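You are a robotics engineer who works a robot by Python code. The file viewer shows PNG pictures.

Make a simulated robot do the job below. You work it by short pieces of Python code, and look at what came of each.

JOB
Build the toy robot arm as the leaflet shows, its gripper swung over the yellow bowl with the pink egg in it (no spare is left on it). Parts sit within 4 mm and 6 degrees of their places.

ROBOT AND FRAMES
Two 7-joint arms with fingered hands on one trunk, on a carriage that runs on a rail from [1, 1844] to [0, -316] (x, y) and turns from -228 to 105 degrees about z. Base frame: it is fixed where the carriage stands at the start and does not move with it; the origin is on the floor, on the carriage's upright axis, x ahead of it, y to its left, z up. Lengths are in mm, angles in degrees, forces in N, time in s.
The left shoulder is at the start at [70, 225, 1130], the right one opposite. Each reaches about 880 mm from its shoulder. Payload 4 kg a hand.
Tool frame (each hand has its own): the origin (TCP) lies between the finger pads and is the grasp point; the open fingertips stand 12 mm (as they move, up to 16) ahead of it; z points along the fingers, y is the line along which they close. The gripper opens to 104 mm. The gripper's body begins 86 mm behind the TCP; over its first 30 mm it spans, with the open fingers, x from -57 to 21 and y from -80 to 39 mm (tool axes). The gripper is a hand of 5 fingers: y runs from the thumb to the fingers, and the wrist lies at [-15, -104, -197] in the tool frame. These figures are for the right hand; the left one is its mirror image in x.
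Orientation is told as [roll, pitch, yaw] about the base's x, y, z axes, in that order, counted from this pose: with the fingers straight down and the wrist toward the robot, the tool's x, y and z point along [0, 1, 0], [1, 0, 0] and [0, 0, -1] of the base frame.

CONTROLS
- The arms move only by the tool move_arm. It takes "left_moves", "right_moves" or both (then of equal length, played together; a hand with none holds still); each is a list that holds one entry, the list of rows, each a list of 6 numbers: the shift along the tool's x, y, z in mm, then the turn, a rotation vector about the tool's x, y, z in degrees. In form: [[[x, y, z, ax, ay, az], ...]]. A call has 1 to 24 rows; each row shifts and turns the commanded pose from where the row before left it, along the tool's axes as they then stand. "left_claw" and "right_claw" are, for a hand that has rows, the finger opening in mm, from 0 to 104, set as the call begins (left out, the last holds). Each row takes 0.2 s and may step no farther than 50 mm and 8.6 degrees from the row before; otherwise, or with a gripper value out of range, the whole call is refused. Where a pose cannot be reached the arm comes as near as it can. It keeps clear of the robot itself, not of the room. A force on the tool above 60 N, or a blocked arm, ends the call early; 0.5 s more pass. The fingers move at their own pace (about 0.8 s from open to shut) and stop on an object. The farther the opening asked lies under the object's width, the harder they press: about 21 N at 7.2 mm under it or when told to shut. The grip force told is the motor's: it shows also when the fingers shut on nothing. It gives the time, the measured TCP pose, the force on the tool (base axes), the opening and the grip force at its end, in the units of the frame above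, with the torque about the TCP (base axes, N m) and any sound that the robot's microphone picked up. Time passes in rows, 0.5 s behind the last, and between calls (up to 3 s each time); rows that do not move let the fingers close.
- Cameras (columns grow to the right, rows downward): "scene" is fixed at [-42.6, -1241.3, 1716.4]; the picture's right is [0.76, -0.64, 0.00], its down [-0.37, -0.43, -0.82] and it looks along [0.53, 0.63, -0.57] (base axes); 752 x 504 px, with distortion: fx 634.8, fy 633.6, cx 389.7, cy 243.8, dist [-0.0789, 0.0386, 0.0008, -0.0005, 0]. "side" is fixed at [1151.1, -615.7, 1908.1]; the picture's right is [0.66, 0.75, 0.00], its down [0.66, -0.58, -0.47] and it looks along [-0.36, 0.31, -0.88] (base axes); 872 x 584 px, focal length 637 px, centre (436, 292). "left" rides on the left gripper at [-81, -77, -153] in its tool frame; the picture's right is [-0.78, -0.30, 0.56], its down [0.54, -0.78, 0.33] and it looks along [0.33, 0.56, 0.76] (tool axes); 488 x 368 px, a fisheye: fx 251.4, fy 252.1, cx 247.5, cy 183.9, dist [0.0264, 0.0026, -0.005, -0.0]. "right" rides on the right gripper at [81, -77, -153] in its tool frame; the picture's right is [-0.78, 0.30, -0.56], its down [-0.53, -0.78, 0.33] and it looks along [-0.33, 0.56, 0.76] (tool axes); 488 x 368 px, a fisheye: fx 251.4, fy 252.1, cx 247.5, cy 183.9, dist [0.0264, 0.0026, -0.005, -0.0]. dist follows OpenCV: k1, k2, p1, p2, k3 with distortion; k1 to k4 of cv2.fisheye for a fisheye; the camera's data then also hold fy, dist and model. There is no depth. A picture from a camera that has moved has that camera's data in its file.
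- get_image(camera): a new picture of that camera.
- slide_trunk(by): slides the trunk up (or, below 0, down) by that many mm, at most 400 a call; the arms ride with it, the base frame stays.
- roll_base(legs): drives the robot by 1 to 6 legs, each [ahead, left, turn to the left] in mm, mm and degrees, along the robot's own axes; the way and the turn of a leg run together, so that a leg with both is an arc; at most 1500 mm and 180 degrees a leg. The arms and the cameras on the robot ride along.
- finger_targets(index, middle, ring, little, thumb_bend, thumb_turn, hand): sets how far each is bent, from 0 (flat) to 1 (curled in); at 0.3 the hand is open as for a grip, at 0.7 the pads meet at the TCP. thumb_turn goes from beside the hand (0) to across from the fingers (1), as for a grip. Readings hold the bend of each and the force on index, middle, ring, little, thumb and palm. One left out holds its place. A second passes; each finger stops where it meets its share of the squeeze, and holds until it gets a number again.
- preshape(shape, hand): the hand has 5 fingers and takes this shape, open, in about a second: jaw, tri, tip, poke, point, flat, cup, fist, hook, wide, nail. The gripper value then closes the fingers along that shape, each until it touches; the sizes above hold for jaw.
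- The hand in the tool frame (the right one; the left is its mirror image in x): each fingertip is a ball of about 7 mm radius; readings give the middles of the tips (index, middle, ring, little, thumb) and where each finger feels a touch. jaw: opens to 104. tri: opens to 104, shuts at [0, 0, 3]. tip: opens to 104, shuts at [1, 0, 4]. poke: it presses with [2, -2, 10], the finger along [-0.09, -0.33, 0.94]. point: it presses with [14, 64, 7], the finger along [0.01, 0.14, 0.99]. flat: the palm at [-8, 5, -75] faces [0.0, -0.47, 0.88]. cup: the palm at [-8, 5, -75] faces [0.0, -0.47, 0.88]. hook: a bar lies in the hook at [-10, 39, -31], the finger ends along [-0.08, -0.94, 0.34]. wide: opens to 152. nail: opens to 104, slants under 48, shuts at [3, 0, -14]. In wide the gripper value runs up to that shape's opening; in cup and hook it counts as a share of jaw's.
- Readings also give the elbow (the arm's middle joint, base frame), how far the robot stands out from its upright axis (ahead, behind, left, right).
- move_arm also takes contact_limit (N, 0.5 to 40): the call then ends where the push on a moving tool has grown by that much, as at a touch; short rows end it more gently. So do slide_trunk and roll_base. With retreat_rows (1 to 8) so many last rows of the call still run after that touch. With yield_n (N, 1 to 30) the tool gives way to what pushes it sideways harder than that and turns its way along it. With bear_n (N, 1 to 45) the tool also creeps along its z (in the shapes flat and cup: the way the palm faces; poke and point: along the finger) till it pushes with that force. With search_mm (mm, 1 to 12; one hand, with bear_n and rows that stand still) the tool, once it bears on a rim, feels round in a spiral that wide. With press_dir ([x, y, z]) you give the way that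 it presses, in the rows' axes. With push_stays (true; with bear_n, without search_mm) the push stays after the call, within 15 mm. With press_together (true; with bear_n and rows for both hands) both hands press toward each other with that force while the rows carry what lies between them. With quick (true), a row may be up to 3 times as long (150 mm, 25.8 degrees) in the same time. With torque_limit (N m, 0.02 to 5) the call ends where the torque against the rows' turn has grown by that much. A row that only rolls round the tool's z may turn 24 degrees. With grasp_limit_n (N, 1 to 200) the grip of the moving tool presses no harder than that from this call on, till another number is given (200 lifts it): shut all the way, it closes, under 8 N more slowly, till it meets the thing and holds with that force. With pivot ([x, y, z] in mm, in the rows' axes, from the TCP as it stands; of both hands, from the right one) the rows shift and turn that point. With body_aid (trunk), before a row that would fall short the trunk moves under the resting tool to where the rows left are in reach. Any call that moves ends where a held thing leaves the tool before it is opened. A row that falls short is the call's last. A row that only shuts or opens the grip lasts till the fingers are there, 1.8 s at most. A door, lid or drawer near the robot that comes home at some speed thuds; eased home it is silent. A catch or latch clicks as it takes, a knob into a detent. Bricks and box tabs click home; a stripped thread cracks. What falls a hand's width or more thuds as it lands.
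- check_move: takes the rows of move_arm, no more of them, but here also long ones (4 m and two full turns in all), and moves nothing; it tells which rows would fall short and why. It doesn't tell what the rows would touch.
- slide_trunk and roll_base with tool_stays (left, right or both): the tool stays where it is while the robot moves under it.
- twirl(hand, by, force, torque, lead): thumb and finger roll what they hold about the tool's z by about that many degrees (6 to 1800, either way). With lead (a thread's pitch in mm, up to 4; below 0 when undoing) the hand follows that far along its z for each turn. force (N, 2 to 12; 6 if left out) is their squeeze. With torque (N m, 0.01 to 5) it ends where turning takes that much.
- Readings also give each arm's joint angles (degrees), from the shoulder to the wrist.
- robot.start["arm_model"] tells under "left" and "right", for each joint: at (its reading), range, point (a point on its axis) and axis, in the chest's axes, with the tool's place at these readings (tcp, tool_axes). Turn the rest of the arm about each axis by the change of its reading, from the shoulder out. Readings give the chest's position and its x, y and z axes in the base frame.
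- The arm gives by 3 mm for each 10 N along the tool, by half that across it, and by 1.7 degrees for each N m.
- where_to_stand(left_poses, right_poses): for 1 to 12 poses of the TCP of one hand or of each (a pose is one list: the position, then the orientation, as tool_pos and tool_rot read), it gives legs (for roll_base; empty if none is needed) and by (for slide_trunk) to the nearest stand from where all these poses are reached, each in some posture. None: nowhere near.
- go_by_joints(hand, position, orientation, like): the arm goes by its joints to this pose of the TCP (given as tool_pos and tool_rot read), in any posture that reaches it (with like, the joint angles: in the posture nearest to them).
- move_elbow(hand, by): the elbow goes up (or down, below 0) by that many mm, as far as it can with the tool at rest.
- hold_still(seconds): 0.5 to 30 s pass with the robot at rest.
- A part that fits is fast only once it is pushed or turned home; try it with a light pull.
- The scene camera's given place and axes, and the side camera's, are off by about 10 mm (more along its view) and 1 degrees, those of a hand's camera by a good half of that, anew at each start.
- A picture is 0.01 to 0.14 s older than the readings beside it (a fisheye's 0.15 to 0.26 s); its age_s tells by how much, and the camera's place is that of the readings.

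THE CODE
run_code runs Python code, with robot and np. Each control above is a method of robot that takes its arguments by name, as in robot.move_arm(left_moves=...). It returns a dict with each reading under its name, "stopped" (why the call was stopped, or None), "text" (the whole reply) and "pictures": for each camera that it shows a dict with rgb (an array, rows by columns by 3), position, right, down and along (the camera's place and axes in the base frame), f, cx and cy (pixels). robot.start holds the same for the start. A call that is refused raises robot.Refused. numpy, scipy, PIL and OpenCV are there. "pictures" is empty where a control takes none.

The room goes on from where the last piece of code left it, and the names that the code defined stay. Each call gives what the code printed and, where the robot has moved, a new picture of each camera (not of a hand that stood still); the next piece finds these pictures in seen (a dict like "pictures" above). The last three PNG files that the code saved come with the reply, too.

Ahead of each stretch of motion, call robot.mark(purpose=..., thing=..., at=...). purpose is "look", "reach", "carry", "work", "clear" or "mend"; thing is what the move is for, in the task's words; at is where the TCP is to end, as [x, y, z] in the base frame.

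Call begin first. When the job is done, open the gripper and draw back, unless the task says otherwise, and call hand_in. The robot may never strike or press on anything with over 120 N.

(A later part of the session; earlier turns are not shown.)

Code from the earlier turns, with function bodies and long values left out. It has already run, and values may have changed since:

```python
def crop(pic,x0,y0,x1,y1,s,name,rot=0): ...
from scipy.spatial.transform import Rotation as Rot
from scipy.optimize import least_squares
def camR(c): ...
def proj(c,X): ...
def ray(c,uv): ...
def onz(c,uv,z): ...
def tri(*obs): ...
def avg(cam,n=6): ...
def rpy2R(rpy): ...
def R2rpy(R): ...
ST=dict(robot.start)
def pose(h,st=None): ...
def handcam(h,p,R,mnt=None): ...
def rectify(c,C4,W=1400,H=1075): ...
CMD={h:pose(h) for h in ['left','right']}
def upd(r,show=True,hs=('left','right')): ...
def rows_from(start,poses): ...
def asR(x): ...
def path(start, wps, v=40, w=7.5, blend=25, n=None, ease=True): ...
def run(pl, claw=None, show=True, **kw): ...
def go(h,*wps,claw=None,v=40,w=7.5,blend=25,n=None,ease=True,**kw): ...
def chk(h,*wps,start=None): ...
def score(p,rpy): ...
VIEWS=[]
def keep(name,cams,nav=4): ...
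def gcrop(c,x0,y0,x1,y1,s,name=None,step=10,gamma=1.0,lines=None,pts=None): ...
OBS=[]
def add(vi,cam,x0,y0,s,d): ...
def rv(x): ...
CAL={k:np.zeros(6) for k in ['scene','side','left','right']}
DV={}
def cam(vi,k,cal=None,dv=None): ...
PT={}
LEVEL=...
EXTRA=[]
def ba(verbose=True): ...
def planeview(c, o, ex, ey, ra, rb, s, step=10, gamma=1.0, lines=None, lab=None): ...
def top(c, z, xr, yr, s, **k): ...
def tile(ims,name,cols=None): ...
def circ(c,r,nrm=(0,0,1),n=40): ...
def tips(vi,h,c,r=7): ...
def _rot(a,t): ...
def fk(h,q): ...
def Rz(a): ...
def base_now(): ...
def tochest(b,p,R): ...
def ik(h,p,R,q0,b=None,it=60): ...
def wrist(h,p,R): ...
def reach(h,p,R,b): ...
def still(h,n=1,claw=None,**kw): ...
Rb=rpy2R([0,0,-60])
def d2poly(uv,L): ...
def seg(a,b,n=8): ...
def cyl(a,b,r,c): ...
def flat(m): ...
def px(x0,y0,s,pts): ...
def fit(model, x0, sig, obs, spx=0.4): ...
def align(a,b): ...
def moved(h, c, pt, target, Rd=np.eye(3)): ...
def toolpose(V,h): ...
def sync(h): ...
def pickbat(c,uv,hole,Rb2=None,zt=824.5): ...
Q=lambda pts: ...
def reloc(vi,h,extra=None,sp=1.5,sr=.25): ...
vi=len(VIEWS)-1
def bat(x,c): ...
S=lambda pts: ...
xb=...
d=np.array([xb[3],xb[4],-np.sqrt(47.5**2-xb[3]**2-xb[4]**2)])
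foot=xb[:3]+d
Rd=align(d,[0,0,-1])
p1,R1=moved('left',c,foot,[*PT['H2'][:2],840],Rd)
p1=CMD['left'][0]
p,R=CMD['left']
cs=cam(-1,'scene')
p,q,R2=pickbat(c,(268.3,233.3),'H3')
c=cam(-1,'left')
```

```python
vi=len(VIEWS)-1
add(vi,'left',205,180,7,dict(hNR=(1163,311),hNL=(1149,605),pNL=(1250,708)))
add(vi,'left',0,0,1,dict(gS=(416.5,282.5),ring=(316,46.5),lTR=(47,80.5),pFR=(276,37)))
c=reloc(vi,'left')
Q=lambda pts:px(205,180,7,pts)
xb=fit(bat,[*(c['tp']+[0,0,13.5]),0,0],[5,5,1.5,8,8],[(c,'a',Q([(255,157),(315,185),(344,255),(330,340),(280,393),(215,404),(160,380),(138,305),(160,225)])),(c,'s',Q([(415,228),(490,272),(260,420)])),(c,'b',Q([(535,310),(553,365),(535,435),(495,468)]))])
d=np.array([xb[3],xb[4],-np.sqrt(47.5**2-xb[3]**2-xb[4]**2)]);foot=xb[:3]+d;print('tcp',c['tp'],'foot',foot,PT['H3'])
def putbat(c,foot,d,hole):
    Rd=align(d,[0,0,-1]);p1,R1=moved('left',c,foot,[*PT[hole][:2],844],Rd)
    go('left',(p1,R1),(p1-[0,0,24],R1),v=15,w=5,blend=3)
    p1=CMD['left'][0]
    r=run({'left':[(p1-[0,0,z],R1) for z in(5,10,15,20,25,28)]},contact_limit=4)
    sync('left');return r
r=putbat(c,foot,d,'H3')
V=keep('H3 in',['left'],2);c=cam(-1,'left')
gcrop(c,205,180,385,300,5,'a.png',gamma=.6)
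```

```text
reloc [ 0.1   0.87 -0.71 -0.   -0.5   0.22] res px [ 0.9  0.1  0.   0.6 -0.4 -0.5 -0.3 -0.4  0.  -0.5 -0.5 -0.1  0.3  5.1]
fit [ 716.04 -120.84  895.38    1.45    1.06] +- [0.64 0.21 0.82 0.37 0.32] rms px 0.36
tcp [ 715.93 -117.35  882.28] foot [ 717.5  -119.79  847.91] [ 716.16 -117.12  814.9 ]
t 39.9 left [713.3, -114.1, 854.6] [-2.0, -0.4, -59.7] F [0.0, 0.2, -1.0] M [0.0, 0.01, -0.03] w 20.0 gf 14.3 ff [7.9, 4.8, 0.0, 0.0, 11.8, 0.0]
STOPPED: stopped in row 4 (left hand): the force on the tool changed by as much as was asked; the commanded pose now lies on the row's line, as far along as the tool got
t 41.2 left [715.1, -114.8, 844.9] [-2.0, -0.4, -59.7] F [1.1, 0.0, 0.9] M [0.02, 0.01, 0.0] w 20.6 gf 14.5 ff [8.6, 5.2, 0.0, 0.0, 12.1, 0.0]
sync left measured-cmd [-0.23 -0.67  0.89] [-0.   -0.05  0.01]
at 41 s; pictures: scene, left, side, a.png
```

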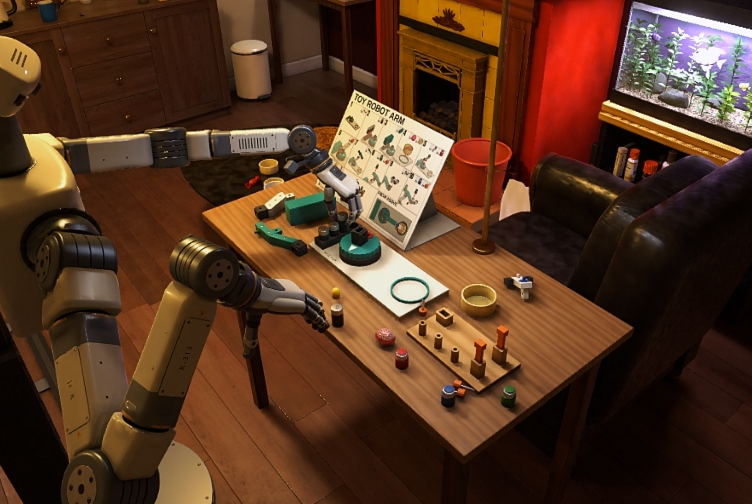

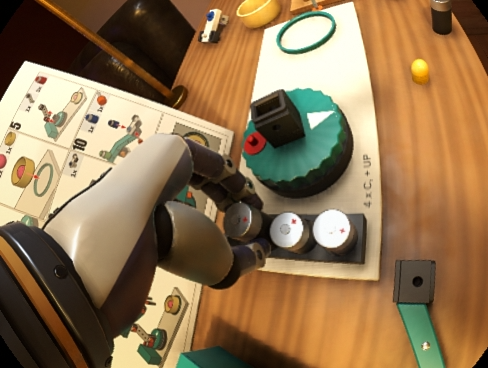

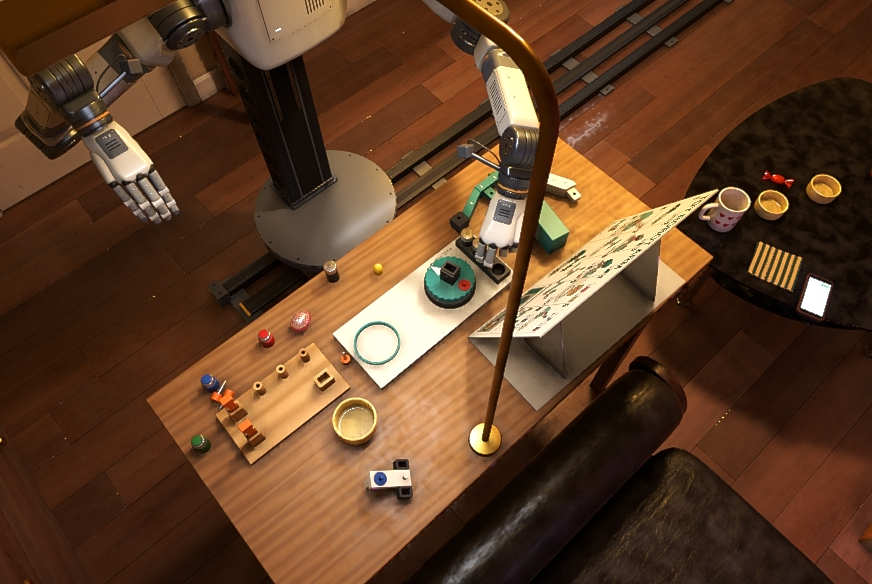

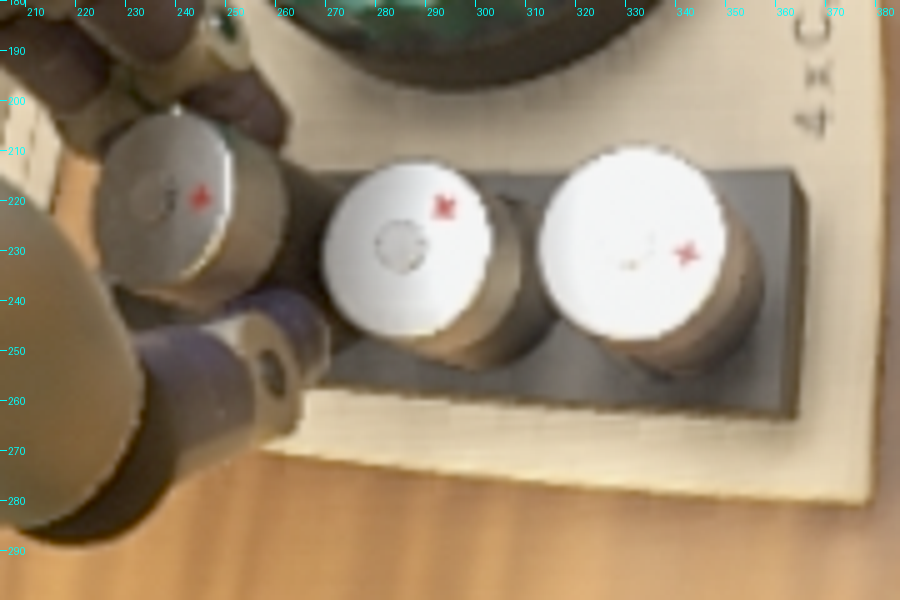

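```python
OBS[:]=[o for o in OBS if o[:3]!=(vi,'left','pFR')]
vi=len(VIEWS)-1
add(vi,'left',205,180,5,dict(hNR=(791,170),hNL=(779,416),pNL=(871,501)))
add(vi,'left',0,0,1,dict(gS=(417,282),ring=(306.5,31.8),lTR=(25.5,61.5)))
c=reloc(vi,'left')
Q=lambda pts:px(205,180,5,pts)
xb=fit(bat,[*(c['tp']+[0,0,13.5]),0,0],[5,5,1.5,8,8],[(c,'a',Q([(178,110),(218,130),(234,190),(222,250),(180,291),(125,288),(97,225),(110,155)])),(c,'s',Q([(290,160),(320,178),(200,310)]))])
d=np.array([xb[3],xb[4],-np.sqrt(47.5**2-xb[3]**2-xb[4]**2)]);foot=xb[:3]+d;print('tcp',c['tp'],'foot',foot,PT['H3'])
for q in [[(410,162),(470,180),(492,245),(465,315),(400,338),(340,315),(323,255),(350,190)],[(635,146),(705,175),(727,245),(695,318),(630,341),(565,315),(539,245),(570,172)]]:
    fit(lambda x,c:dict(a=circ(x,12.85)),[680,-117,841],[30,3,5],[(c,'a',Q(q))])
gcrop(c,215,190,315,270,9,'a.png',gamma=.5,lines=[circ(PT['H3'],13.7)]+[(l,(0,255,0)) for l in flat(bat(xb,c))])
```

```text
reloc [ 1.08 -0.14 -0.55 -0.26 -0.51  0.09] res px [ 1.5 -0.   0.5  0.2 -1.6  0.2 -0.4 -0.4 -0.3 -0.1 -0.  -0. ]
fit [ 716.17 -117.97  860.45   -2.36   -0.78] +- [0.84 0.29 1.13 1.13 0.65] rms px 0.56
tcp [ 715.95 -115.61  845.24] foot [ 713.8  -118.76  813.02] [ 716.16 -117.12  814.9 ]
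fit [ 686.76 -116.23  843.07] +- [0.68 0.34 1.38] rms px 0.39
fit [ 655.38 -118.1   841.3 ] +- [0.36 0.28 1.21] rms px 0.31
at 41 s; pictures: a.png
```

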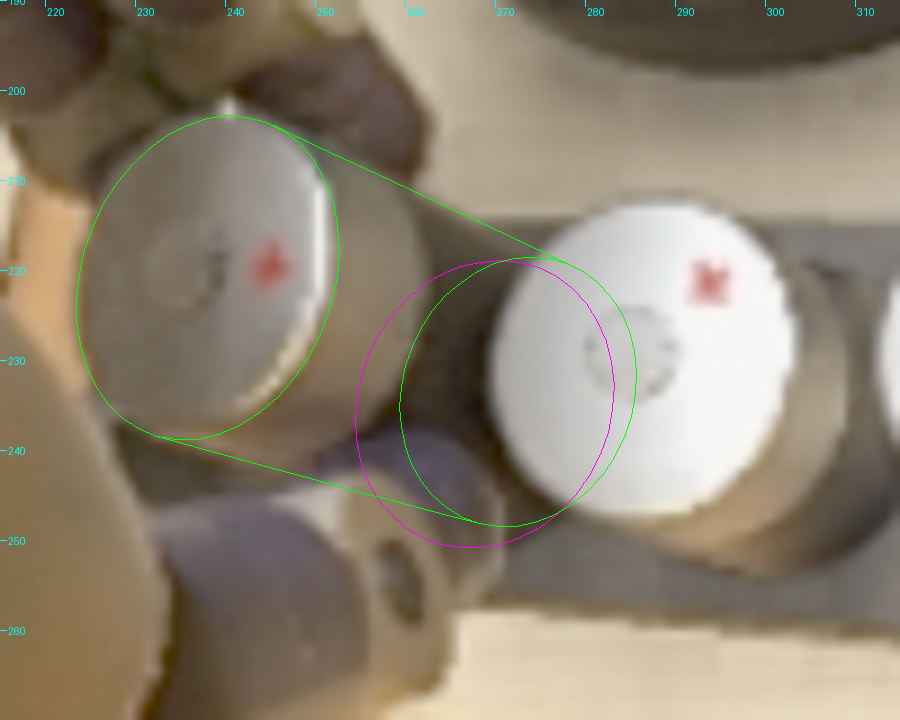

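```python
import inspect,types
DVS=np.array([1.2,1.2,1.2,.2,.2,.2])
def ba(verbose=True):
    from collections import defaultdict
    cnt=defaultdict(list)
    for o in OBS: cnt[o[2]].append(o)
    names=[k for k,v in cnt.items() if len(v)>=2]
    for k in names:
        if k not in PT: PT[k]=tri(*[(cam(o[0],o[1]),np.array(o[3:])) for o in cnt[k]])[0]
    groups=defaultdict(list)
    for o in OBS:
        if o[2] in names: groups[o[:2]].append(o)
    hv=[g for g in groups if g[1] in('left','right')];ks=list(CAL);idx={k:i for i,k in enumerate(names)}
    GG={g:(np.array([idx[o[2]] for o in v]),np.array([o[3:] for o in v])) for g,v in groups.items()}
    nc=24+6*len(hv)
    def unpack(x):
        return {k:x[6*i:6*i+6] for i,k in enumerate(ks)},{g:x[24+6*i:30+6*i] for i,g in enumerate(hv)},x[nc:].reshape(-1,3)
    cache={}
    def getcam(g,cal,dv):
        key=(g,cal[g[1]].tobytes(),dv[g].tobytes() if g in dv else 0)
        if key not in cache: cache[key]=cam(g[0],g[1],cal,dv)
        return cache[key]
    def f(x):
        cal,dv,X=unpack(x);r=[]
        for g,(ii,uv) in GG.items(): r.append(((proj(getcam(g,cal,dv),X[ii])-uv)/0.4).ravel())
        for k in ks: r.append(cal[k]/([8,8,8,.7,.7,.7] if k in('scene','side') else [3.5,3.5,3.5,.45,.45,.45]))
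        for g in hv: r.append(dv[g]/DVS)
        for L in LEVEL:
            z=X[[idx[k] for k in L if k in idx],2]
            if len(z)>1: r.append((z-z.mean())/.3)
        for fn in EXTRA: r.append(np.atleast_1d(fn(lambda k:X[idx[k]],cal)))
        return np.concatenate(r)
    x0=np.concatenate([*[CAL[k] for k in ks],*[DV.get(g,np.zeros(6)) for g in hv],*[PT[k] for k in names]])
    s=least_squares(f,x0,loss='soft_l1',f_scale=2.0,x_scale='jac',max_nfev=12)
    cal,dv,X=unpack(s.x);CAL.update(cal);DV.update(dv);PT.update({k:X[i] for k,i in idx.items()})
    sd_=np.sqrt(np.diag(np.linalg.pinv(s.jac.T@s.jac)));calS,_,XS=unpack(sd_)
    for k in ks: print(k,CAL[k],'+-',calS[k])
    for g,(ii,uv) in GG.items():
        e=proj(cam(*g),X[ii])-uv;en=np.linalg.norm(e,axis=1)
        print(g,'rms %.2f'%np.sqrt((en**2).mean()),DV.get(g,''),[(names[i],np.round(ee,1).tolist()) for i,ee,q in zip(ii,e,en) if q>1.2])
    for k in names:
        if verbose is True or k in verbose: print(k,PT[k],XS[idx[k]])
import time;t0=time.time()
ba(['H1','H2','H3','H4','hNL','hNR','hFL','hFR','B4','pNL','pFL','pNR','pFR','gS','cNRb']);print(time.time()-t0)
c=cam(vi,'left')
xb=fit(bat,xb,[5,5,1.5,8,8],[(c,'a',Q([(178,110),(218,130),(234,190),(222,250),(180,291),(125,288),(97,225),(110,155)])),(c,'s',Q([(290,160),(320,178),(200,310)]))])
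d=np.array([xb[3],xb[4],-np.sqrt(47.5**2-xb[3]**2-xb[4]**2)]);foot=xb[:3]+d;print('tcp',c['tp'],'foot',foot,PT['H3'])
```

```text
scene [ 4.46 -0.21  1.65  0.49  1.07  0.14] +- [4.44 4.03 3.98 0.13 0.16 0.15]
side [ -3.35 -14.52   9.69   0.1    0.18  -0.85] +- [3.71 3.33 3.49 0.14 0.14 0.17]
left [ 1.76  0.53  0.85  0.08  0.27 -0.12] +- [1.06 0.94 1.86 0.14 0.15 0.15]
right [-3.79  1.3  -0.45 -0.21 -0.05  0.14] +- [2.33 2.02 2.25 0.25 0.22 0.23]
(0, 'scene') rms 0.52  []
(0, 'side') rms 0.42  []
(0, 'left') rms 0.33 [-0.09  0.77 -0.92 -0.1   0.    0.  ] []
(1, 'left') rms 0.56 [ 1.17 -0.1   0.62  0.22  0.68  0.11] [('hNL', [1.2, -0.1])]
(0, 'right') rms 0.32 [ 0.15 -0.4   0.05  0.02 -0.01  0.05] []
(2, 'left') rms 0.64 [-0.01 -0.01 -1.9  -0.11 -0.02 -0.14] [('hNR', [-0.3, -1.9])]
(3, 'left') rms 0.64 [ 0.26  0.84 -0.56  0.03  0.04  0.02] [('cNR', [1.3, 0.2]), ('tNL', [-0.8, -1.0])]
(4, 'left') rms 0.41 [-0.79 -1.02  1.82 -0.1   0.07 -0.09] []
(7, 'left') rms 0.42 [-1.46 -0.55  0.89 -0.02  0.1  -0.04] []
(10, 'left') rms 0.26 [-0.08  0.89 -0.22 -0.06 -0.17  0.09] []
(11, 'left') rms 0.57 [ 0.72 -0.14 -0.05 -0.11 -0.23  0.04] []
pNL [626.47 -87.17 793.67] [1.04 0.92 2.05]
pNR [ 626.05 -446.6   793.53] [1.58 1.45 2.05]
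pFR [ 775.26 -447.19  793.54] [1.75 1.55 2.06]
B4 [ 519.62 -366.1   825.27] [1.36 1.31 1.99]
H1 [ 655.38 -117.03  815.29] [1.08 0.96 2.03]
H2 [ 685.33 -117.03  815.27] [1.12 0.98 2.03]
H3 [ 715.47 -116.96  815.24] [1.17 1.02 2.03]
H4 [ 745.76 -117.48  815.3 ] [1.23 1.06 2.03]
gS [597.09 -86.49 804.56] [1.03 0.92 2.07]
pFL [776.04 -87.78 793.64] [1.36 1.12 2.07]
cNRb [648.42  30.1  779.42] [1.19 1.05 2.28]
hNR [ 637.72 -134.18  815.14] [1.05 0.94 2.02]
hNL [637.96 -98.68 814.88] [1.03 0.92 2.03]
hFL [ 764.46 -100.11  815.23] [1.39 1.12 2.04]
hFR [ 761.3  -134.69  815.21] [1.33 1.11 2.04]
2.7855682373046875
fit [ 715.52 -117.92  861.86   -2.58   -0.66] +- [0.81 0.28 1.1  1.13 0.65] rms px 0.55
tcp [ 715.6  -115.61  845.74] foot [ 712.94 -118.58  814.44] [ 715.47 -116.96  815.24]
at 41 s; pictures: none, as the robot has not moved
```

```python
robot.mark(purpose='carry',thing='battery',at=[717,-115,826])
Rd=align(d*[.7,.7,1],[0,0,-1]);p1,R1=moved('left',c,foot,[715.3,-117.1,817.5],Rd)
r=run({'left':[(p1,R1)]+[(p1-[0,0,z],R1) for z in(4,8,13,18,22,25)]},contact_limit=4)
sync('left')
```

```text
STOPPED: stopped in row 7 (left hand): the force on the tool changed by as much as was asked; the commanded pose now lies on the row's line, as far along as the tool got
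t 43.3 left [715.7, -113.8, 828.6] [-0.2, -0.8, -60.2] F [0.5, -0.9, 0.0] M [-0.04, 0.01, 0.02] w 19.3 gf 14.0 ff [8.3, 5.5, 0.0, 0.0, 12.5, 0.0]
sync left measured-cmd [0.46 0.25 0.41] [ 0.02 -0.02  0.01]
at 43 s; pictures: scene, left, side
```

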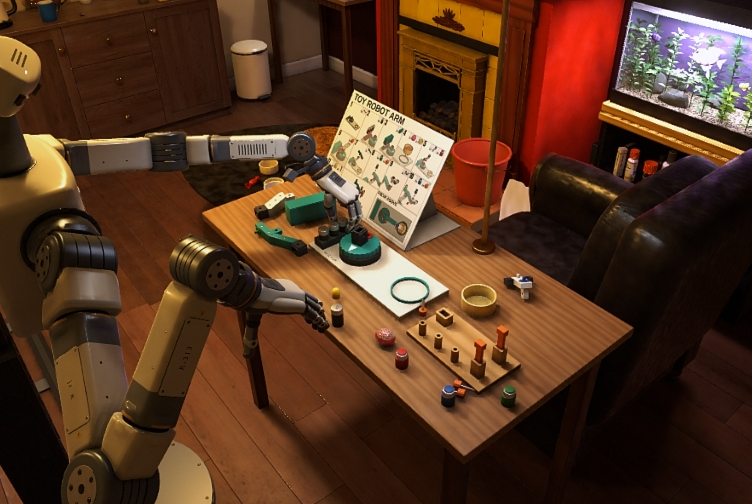

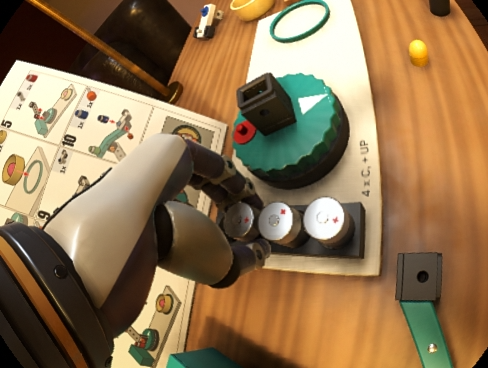

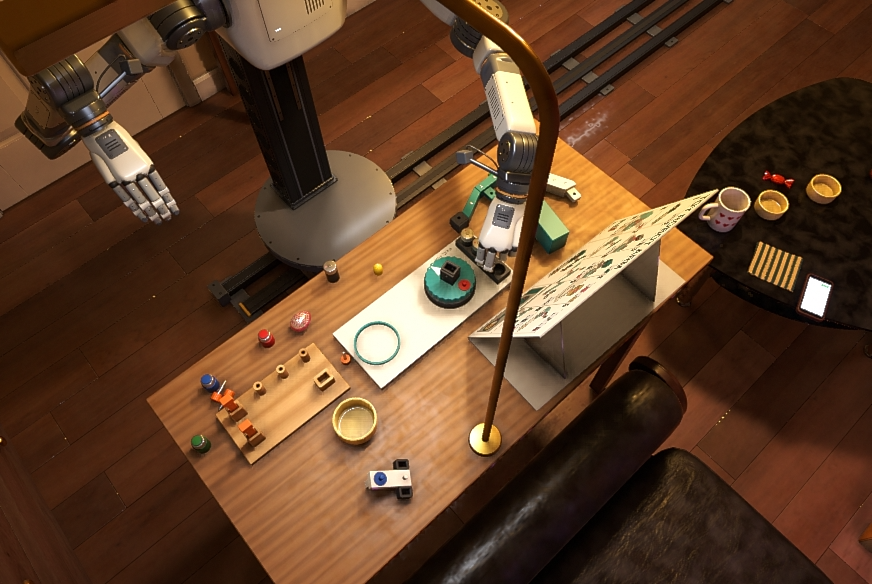

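```python
robot.mark(purpose='clear',thing='battery',at=[716,-114,885])
still('left',2,claw=42,show=False)
robot.mark(purpose='reach',thing='battery',at=[520,-366,813])
def Ry(a): return _rot([0,1,0],np.radians(a))
def Rx(a): return _rot([1,0,0],np.radians(a))
Rb=Ry(-8)@rpy2R([0,0,-57]);print(reach('left',[745.8,-117.4,828],Rb,base_now()))
p,R=CMD['left']
go('left',(p+[0,0,62],R),([*PT['B4'][:2],890],Rb),([*PT['B4'][:2],850],Rb),blend=12,v=38)
sync('left');V=keep('B4 above',['left']);c=cam(-1,'left')
gcrop(c,130,0,400,368,3.5,'a.png',gamma=.7,step=20,lines=[circ(PT['B4'],12.85)],pts=[PT[k] for k in['pNR','T1','T2','T3','tNL','tNR','mR','mB','mG','egg','yel','F1','F2','ring','tFL']])
```

```text
632.0665041721429
t 47.9 left [517.4, -369.1, 848.6] [6.9, -4.3, -57.3] F [-0.5, 0.2, -0.1] M [-0.01, -0.02, -0.02] w 42.4 gf 0.2 ff [0.0, 0.1, 0.1, 0.0, 0.0, 0.0]
sync left measured-cmd [-2.02 -2.17 -1.06] [ 0.09 -0.19  0.  ]
at 48 s; pictures: scene, left, side, a.png
```

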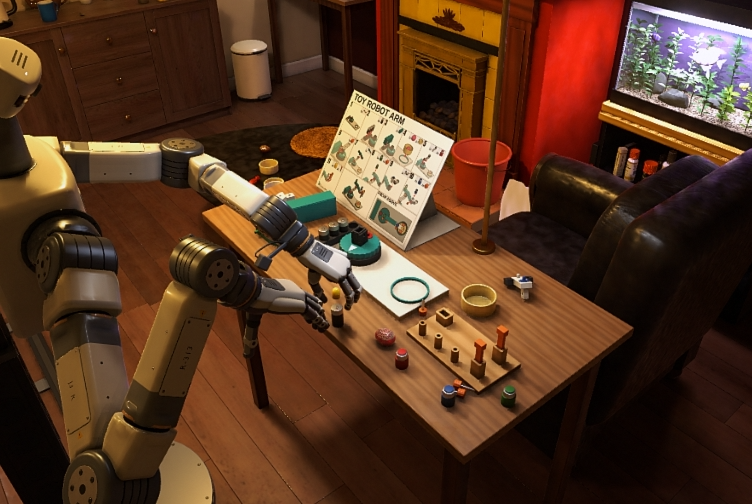

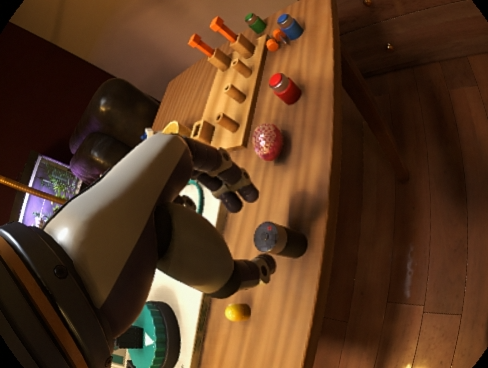

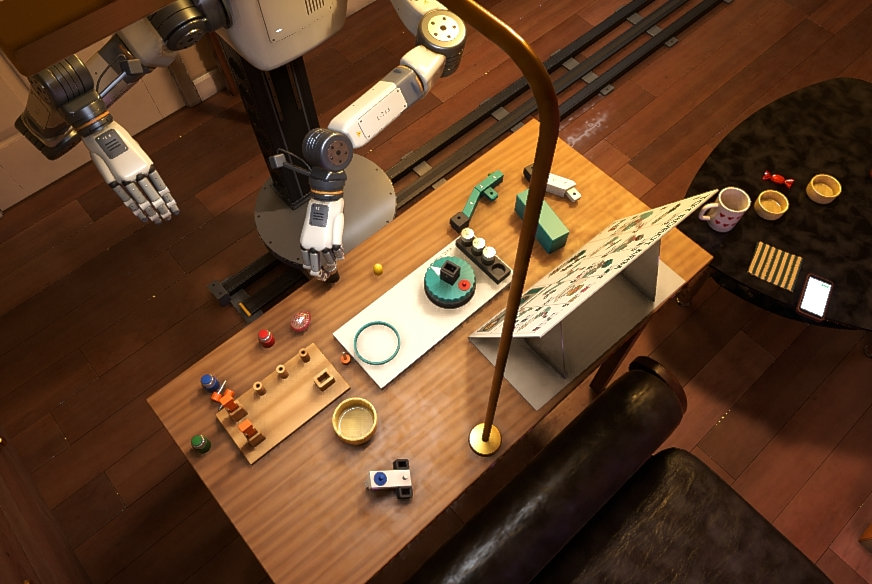

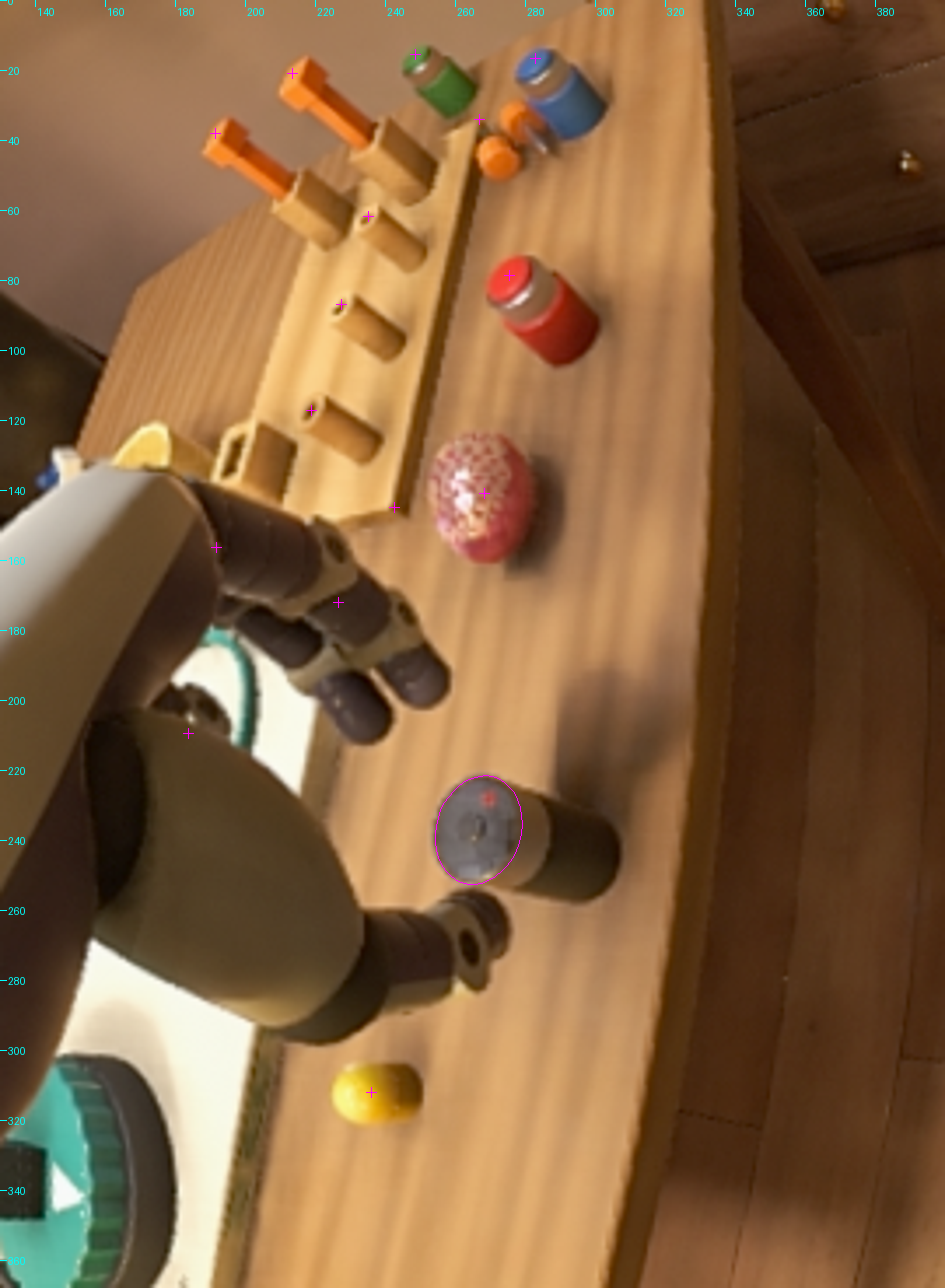

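```python
vi=len(VIEWS)-1
add(vi,'left',130,0,3.5,dict(T1=(310,411),T2=(340,307),T3=(367,218),mR=(509,278),mB=(536,63),mG=(416,58),tNL=(393,510),egg=(481,497),B4=(478,830)))
X=onz(c,(130+478/3.5,830/3.5),825.2)
p=np.array([X[0],X[1],814])-Rb@[0,1,0]
go('left',(p,Rb),v=22)
r=still('left',3,claw=12,grasp_limit_n=14);print(r['left_fingertips'],r.get('left_touch'))
robot.mark(purpose='carry',thing='battery',at=[746,-117,829])
q=np.array([*PT['H4'][:2],886.])
go('left',(p+[0,0,95],Rb),([640,-160,915],Rb),(q+[0,0,22],Rb),(q,Rb),blend=14,v=34)
sync('left');V=keep('H4 above',['left','scene']);c=cam(-1,'left')
gcrop(c,205,180,425,300,6,'a.png',gamma=.6,pts=[PT['hNL'],PT['hNR'],PT['pNL']],lines=[circ(PT['H4'],13.7)])
```

```text
t 48.9 left [521.1, -363.0, 813.2] [6.9, -4.4, -57.3] F [0.3, 1.1, 0.0] M [0.02, 0.02, -0.02] w 42.4 gf 0.2 ff [0.1, 0.0, 0.0, 0.0, 0.0, 0.0]
t 50.7 left [521.2, -362.7, 812.8] [6.9, -4.4, -57.3] F [0.6, 0.7, 0.4] M [0.01, 0.01, 0.0] w 17.8 gf 9.3 ff [5.8, 3.0, 0.0, 0.0, 8.7, 0.1]
[[-8.8, 16.5, 4.1], [8.5, 12.8, 3.0], [25.1, -5.6, -63.7], [36.6, -6.7, -69.6], [-0.2, -18.4, 2.9]] [[-7.8, 11.8, 3.8], [5.4, 8.3, 3.0], None, None, [-1.4, -13.0, 2.8]]
t 54.2 left [748.5, -111.9, 885.7] [6.6, -4.3, -56.9] F [0.3, -0.7, -0.8] M [-0.02, -0.03, 0.04] w 17.3 gf 14.3 ff [8.7, 4.2, 0.0, 0.0, 12.7, 0.0]
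sync left measured-cmd [ 2.52  5.33 -0.52] [-0.02  0.13  0.36]
at 54 s; pictures: scene, left, side, a.png
```

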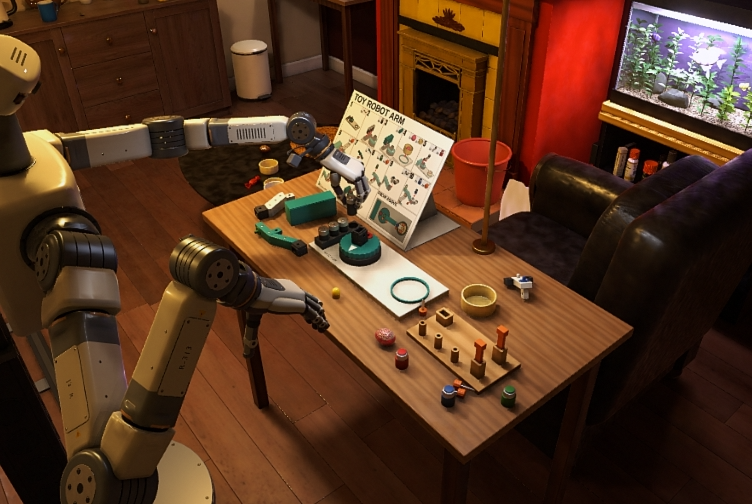

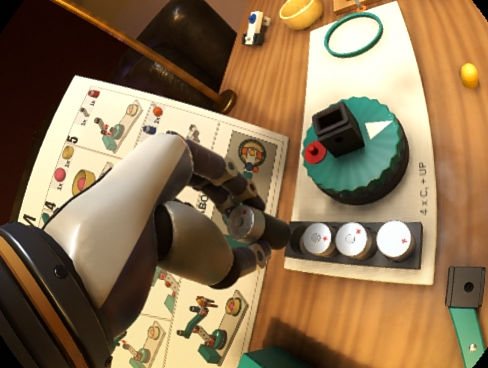

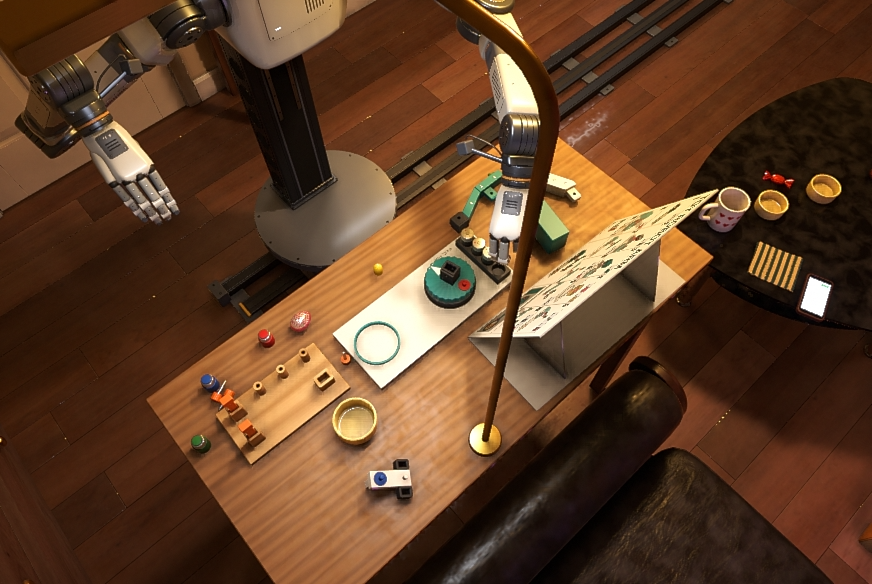

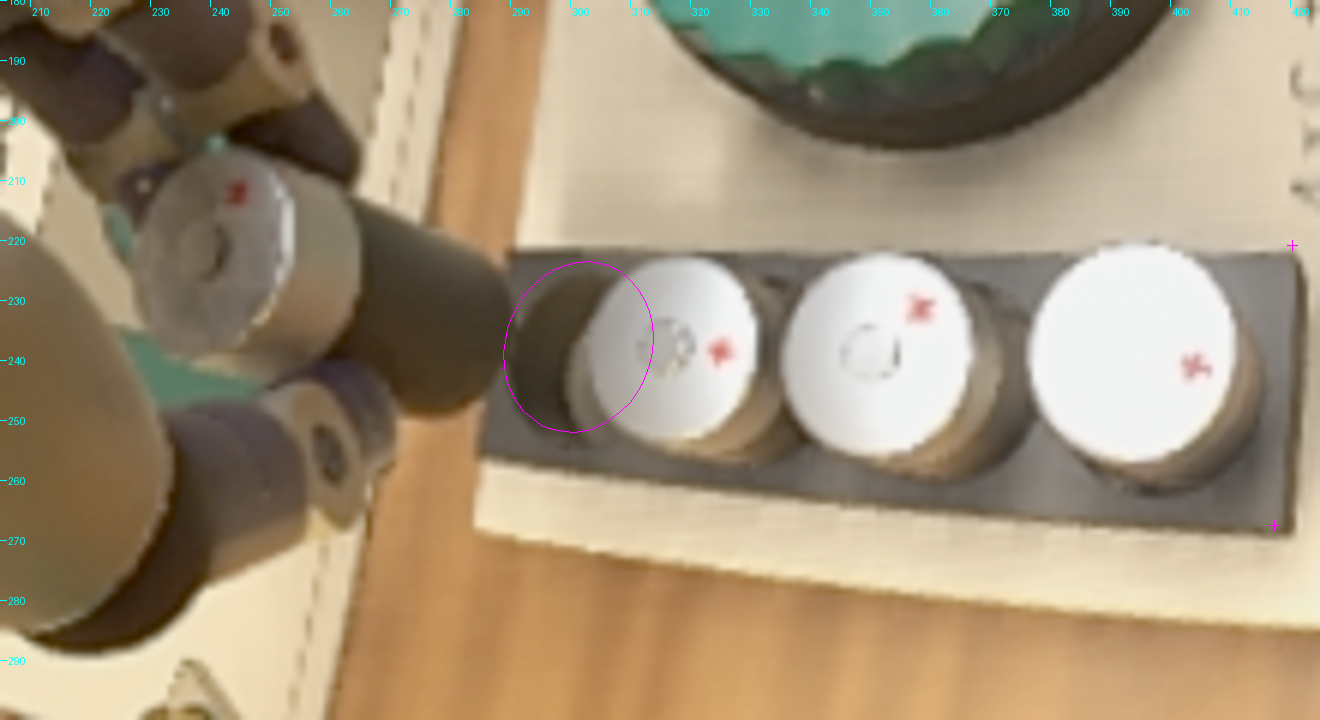

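```python
vi=len(VIEWS)-1
add(vi,'left',205,180,6,dict(hNR=(1294,254),hNL=(1279,533),pFL=(473,526),hFL=(479,458),hFR=(507,247)))
add(vi,'left',0,0,1,dict(pNL=(433.5,285),gS=(468.5,287),ring=(353.8,36),lTR=(75.5,76)))
c=reloc(vi,'left')
Q=lambda pts:px(205,180,6,pts)
xb=fit(bat,[*(c['tp']+[0,0,12]),0,0],[5,5,1.5,8,8],[(c,'a',Q([(235,147),(278,170),(297,230),(282,300),(235,355),(185,362),(147,325),(135,260),(160,185)])),(c,'s',Q([(375,200),(450,232),(270,378)])),(c,'b',Q([(495,262),(511,315),(495,375),(455,412),(420,416)]))])
d=np.array([xb[3],xb[4],-np.sqrt(47.5**2-xb[3]**2-xb[4]**2)]);foot=xb[:3]+d;print('tcp',c['tp'],'foot',foot,PT['H4'])
footT=c['tR'].T@(foot-c['tp'])
def sync(h,k=1.0):
    c=robot.get_image(camera=h)['pictures'][h];p,R=toolpose({'st':ST,h:c},h);e=p-CMD[h][0];er=Rot.from_matrix(R@CMD[h][1].T).as_rotvec()
    print('sync',h,'measured-cmd',e,np.degrees(er));CMD[h]=(CMD[h][0]+k*e,Rot.from_rotvec(k*er).as_matrix()@CMD[h][1])
Rd=align(d,[0,0,-1]);p1,R1=moved('left',c,foot,[*PT['H4'][:2],845],Rd);p1=p1+[0,1.5,0]
go('left',(p1,R1),(p1-[0,0,24],R1),v=12,w=5,blend=3)
sync('left');V=keep('H4 near',['left'],3);c=cam(-1,'left')
gcrop(c,205,180,445,300,5.5,'a.png',gamma=.6,pts=[PT['hNL'],PT['hNR'],PT['pNL'],PT['pFL']],lines=[circ(PT['H4'],13.7)])
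```

```text
reloc [ 0.95 -0.8   0.94 -0.58  0.02 -0.25] res px [ 0.8  0.1  0.5  0.2 -0.1  0.4 -1.6 -0.7  1.8  0.4 -1.1 -0.2 -0.3 -0.  -0.5 -0.8  0.3  0. ]
fit [ 746.83 -115.15  899.21    1.96   -0.56] +- [0.71 0.2  0.75 0.37 0.26] rms px 0.30
tcp [ 749.23 -112.95  886.42] foot [ 748.79 -115.71  851.75] [ 745.76 -117.48  815.3 ]
t 55.3 left [747.6, -114.8, 855.1] [5.0, -2.6, -56.8] F [0.6, 0.5, -0.6] M [-0.01, 0.01, -0.04] w 17.3 gf 13.7 ff [8.5, 5.1, 0.0, 0.1, 12.3, 0.0]
sync left measured-cmd [ 0.36 -3.01  0.79] [-0.1  -0.16  0.02]
at 55 s; pictures: scene, left, side, a.png
```

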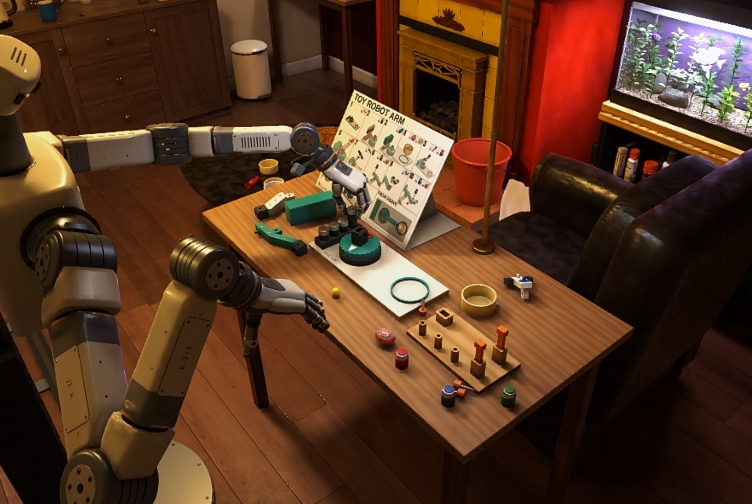

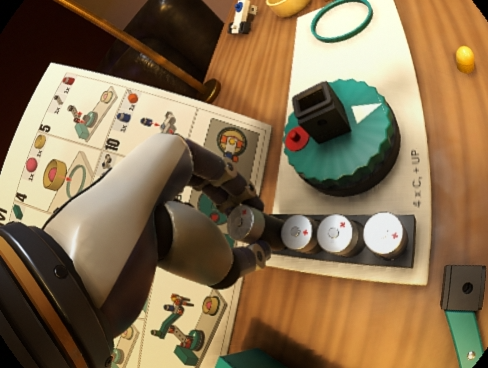

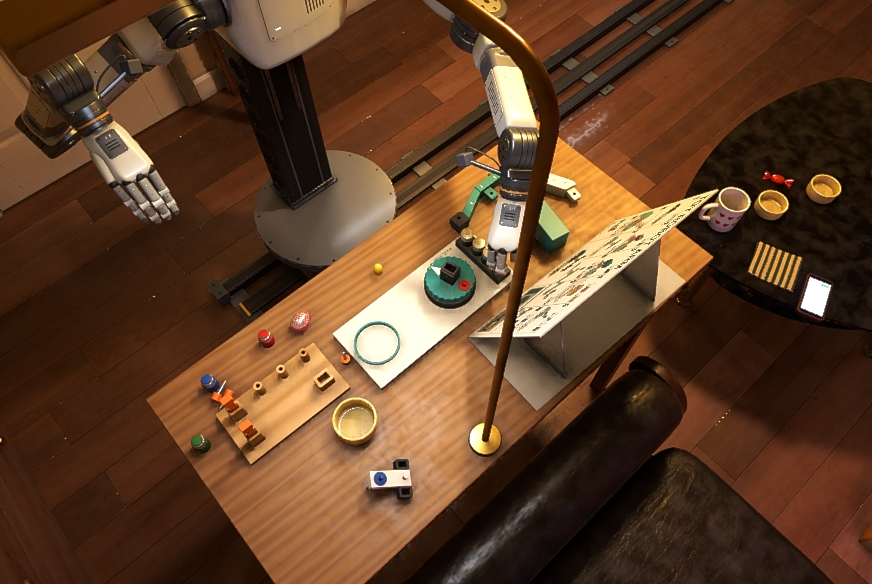

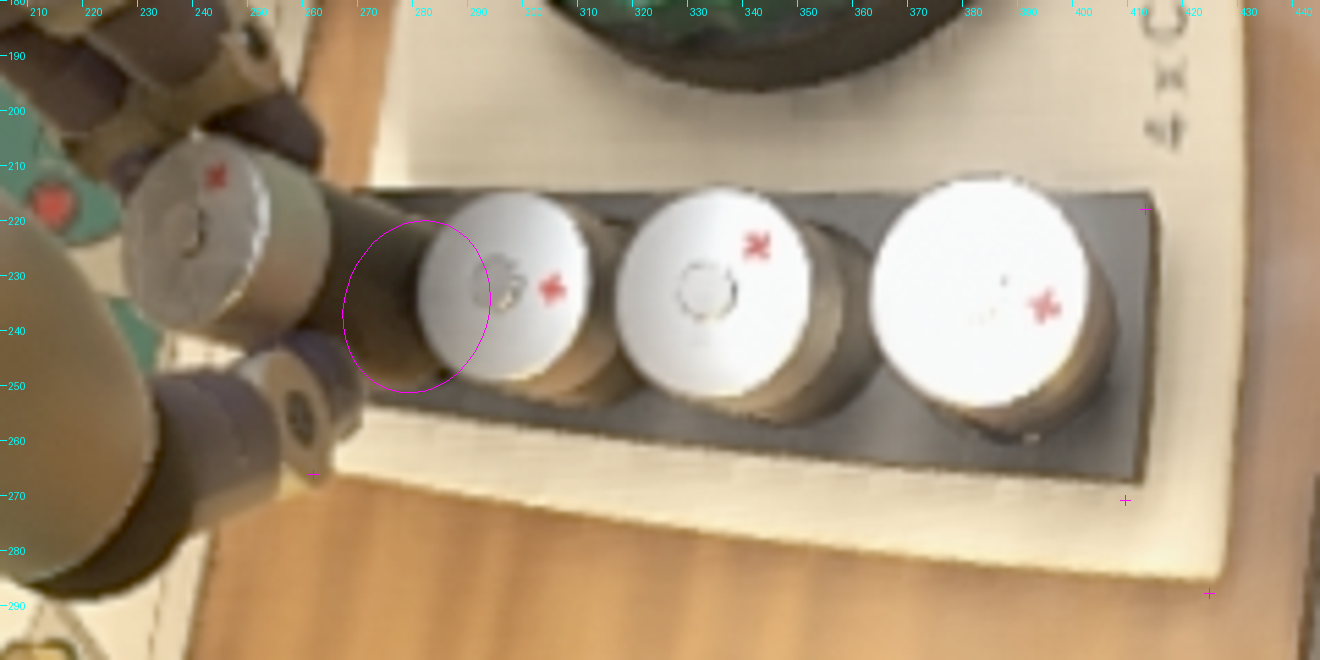

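```python
vi=len(VIEWS)-1
add(vi,'left',205,180,5.5,dict(hNR=(1151,192),hNL=(1133,483),pNL=(1221,580)))
add(vi,'left',0,0,1,dict(gS=(468,288),ring=(341.5,20),lTR=(51.5,63.3)))
edgeL=seg(PT['hNL']*[1,0,1]+[0,-99.3,0],PT['hFL']*[1,0,1]+[0,-99.8,0]);edgeR=seg(PT['hNR'],PT['hFR'])
Q=lambda pts:px(205,180,5.5,pts)
c=reloc(vi,'left',[(edgeL,Q([(400,408),(700,444)])),(edgeR,Q([(400,187),(830,192)]))])
print('commanded step',p1-[0,0,24]-VIEWS[vi-1]['cmd']['left'][0],'seen step',c['tp']-cam(vi-1,'left')['tp'])
foot=c['tp']+c['tR']@footT;print('foot',foot,PT['H4'])
p1,R1=moved('left',c,foot,[*PT['H4'][:2],foot[2]-1]);print(p1-CMD['left'][0])
r=run({'left':[(p1,R1)]+[(p1-[0,0,z],R1) for z in(4,8,13,18,23,27)]},contact_limit=4)
```

```text
reloc [ 0.68  2.21  0.29 -0.66 -0.33 -0.22] res px [ 0.2 -0.1  0.4 -0.1 -0.2 -0.1 -0.5  0.1 -0.2 -0.4  0.  -0.1 -0.1 -0.1  0.3  0.4]
commanded step [ -1.6   -0.68 -30.77] seen step [ -1.51  -0.68 -30.63]
foot [ 746.16 -116.08  821.13] [ 745.76 -117.48  815.3 ]
[-0.4 -1.4 -1. ]
STOPPED: stopped in row 5 (left hand): the force on the tool changed by as much as was asked; the commanded pose now lies on the row's line, as far along as the tool got
t 56.8 left [745.8, -115.4, 848.7] [5.1, -2.8, -56.9] F [0.6, 0.6, 0.6] M [-0.03, 0.02, -0.01] w 16.7 gf 13.9 ff [8.9, 5.4, 0.0, 0.0, 12.7, 0.0]
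at 57 s; pictures: scene, left, side
```

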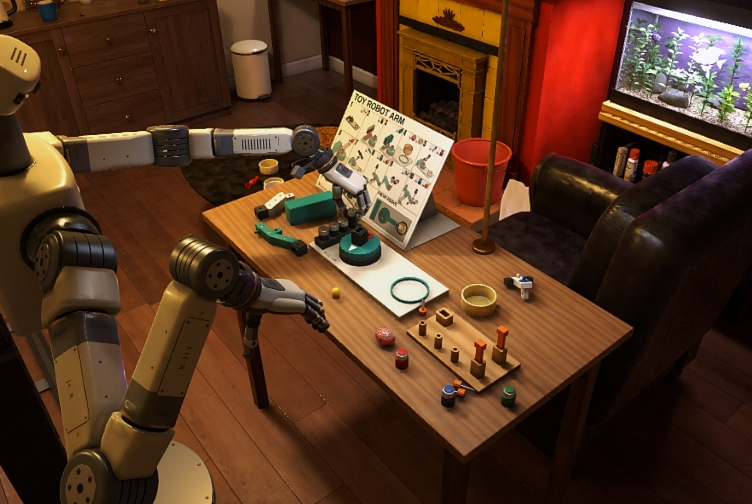

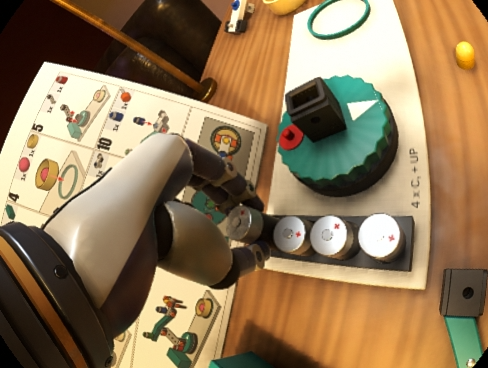

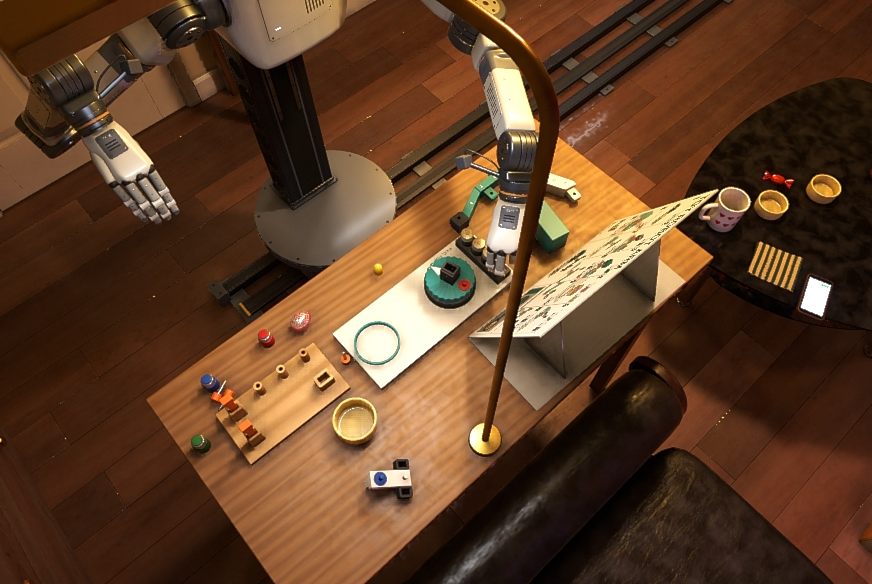

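```python
R=CMD['left'][1]
r=still('left',2,bear_n=4,search_mm=4,press_dir=[float(x) for x in R.T@[0,0,-1]])
print(r['text'][:700])
V=keep('H4 in',['left'],3);c=cam(-1,'left')
gcrop(c,205,170,445,300,5.5,'a.png',gamma=.6,pts=[PT['hNL'],PT['hNR'],PT['pNL']])
```

```text
STOPPED: stopped in row 2 (left hand): it sank and bears again, or is held from two sides; the commanded pose is now the measured one
t 64.0 left [748.3, -114.7, 829.3] [5.1, -2.8, -56.8] F [0.5, 0.2, 0.1] M [0.0, -0.01, -0.01] w 16.7 gf 13.8 ff [8.7, 6.1, 0.0, 0.1, 13.2, 0.1]
time: 64.0
left_tool_pos: [748.3, -114.7, 829.3]
left_tool_rot: [5.1, -2.8, -56.8]
left_ft_force: [0.5, 0.2, 0.1]
left_mean force: [0.2, 0.16, 0.83]
left_moment: [0.0, -0.01, -0.01]
left_grip_width: 16.7
left_gripper_force: 13.8
left_shape: tri
left_bend: [0.62, 0.66, 1.0, 1.0, 0.62, 1.0]
left_finger forces: [8.7, 6.1, 0.0, 0.1, 13.2, 0.1]
left_fingertips: [[-8.8, 16.1, 6.0], [7.3, 12.6, 3.3], [24.6, -4.1, -65.9], [37.0, -5.2, -70.5], [0.0, -17.9, 3.6]]
left_touch: [[-8.9, 12.4, 4.9], [6.1, 9.4, 2.9], -, -, [-0.9, -13.6, 2.8]]
left_joint angles: [74.8, 3.7, -73.6, 36.1, 85.3, -49.4, -34.1]
left_elbow: [399.0, 126.5, 1049.3]
right_tool_pos: [294.3, -547.3, 1012.6]
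right_tool_rot: [0.0, 0.0, 0
at 64 s; pictures: scene, left, side, a.png
```

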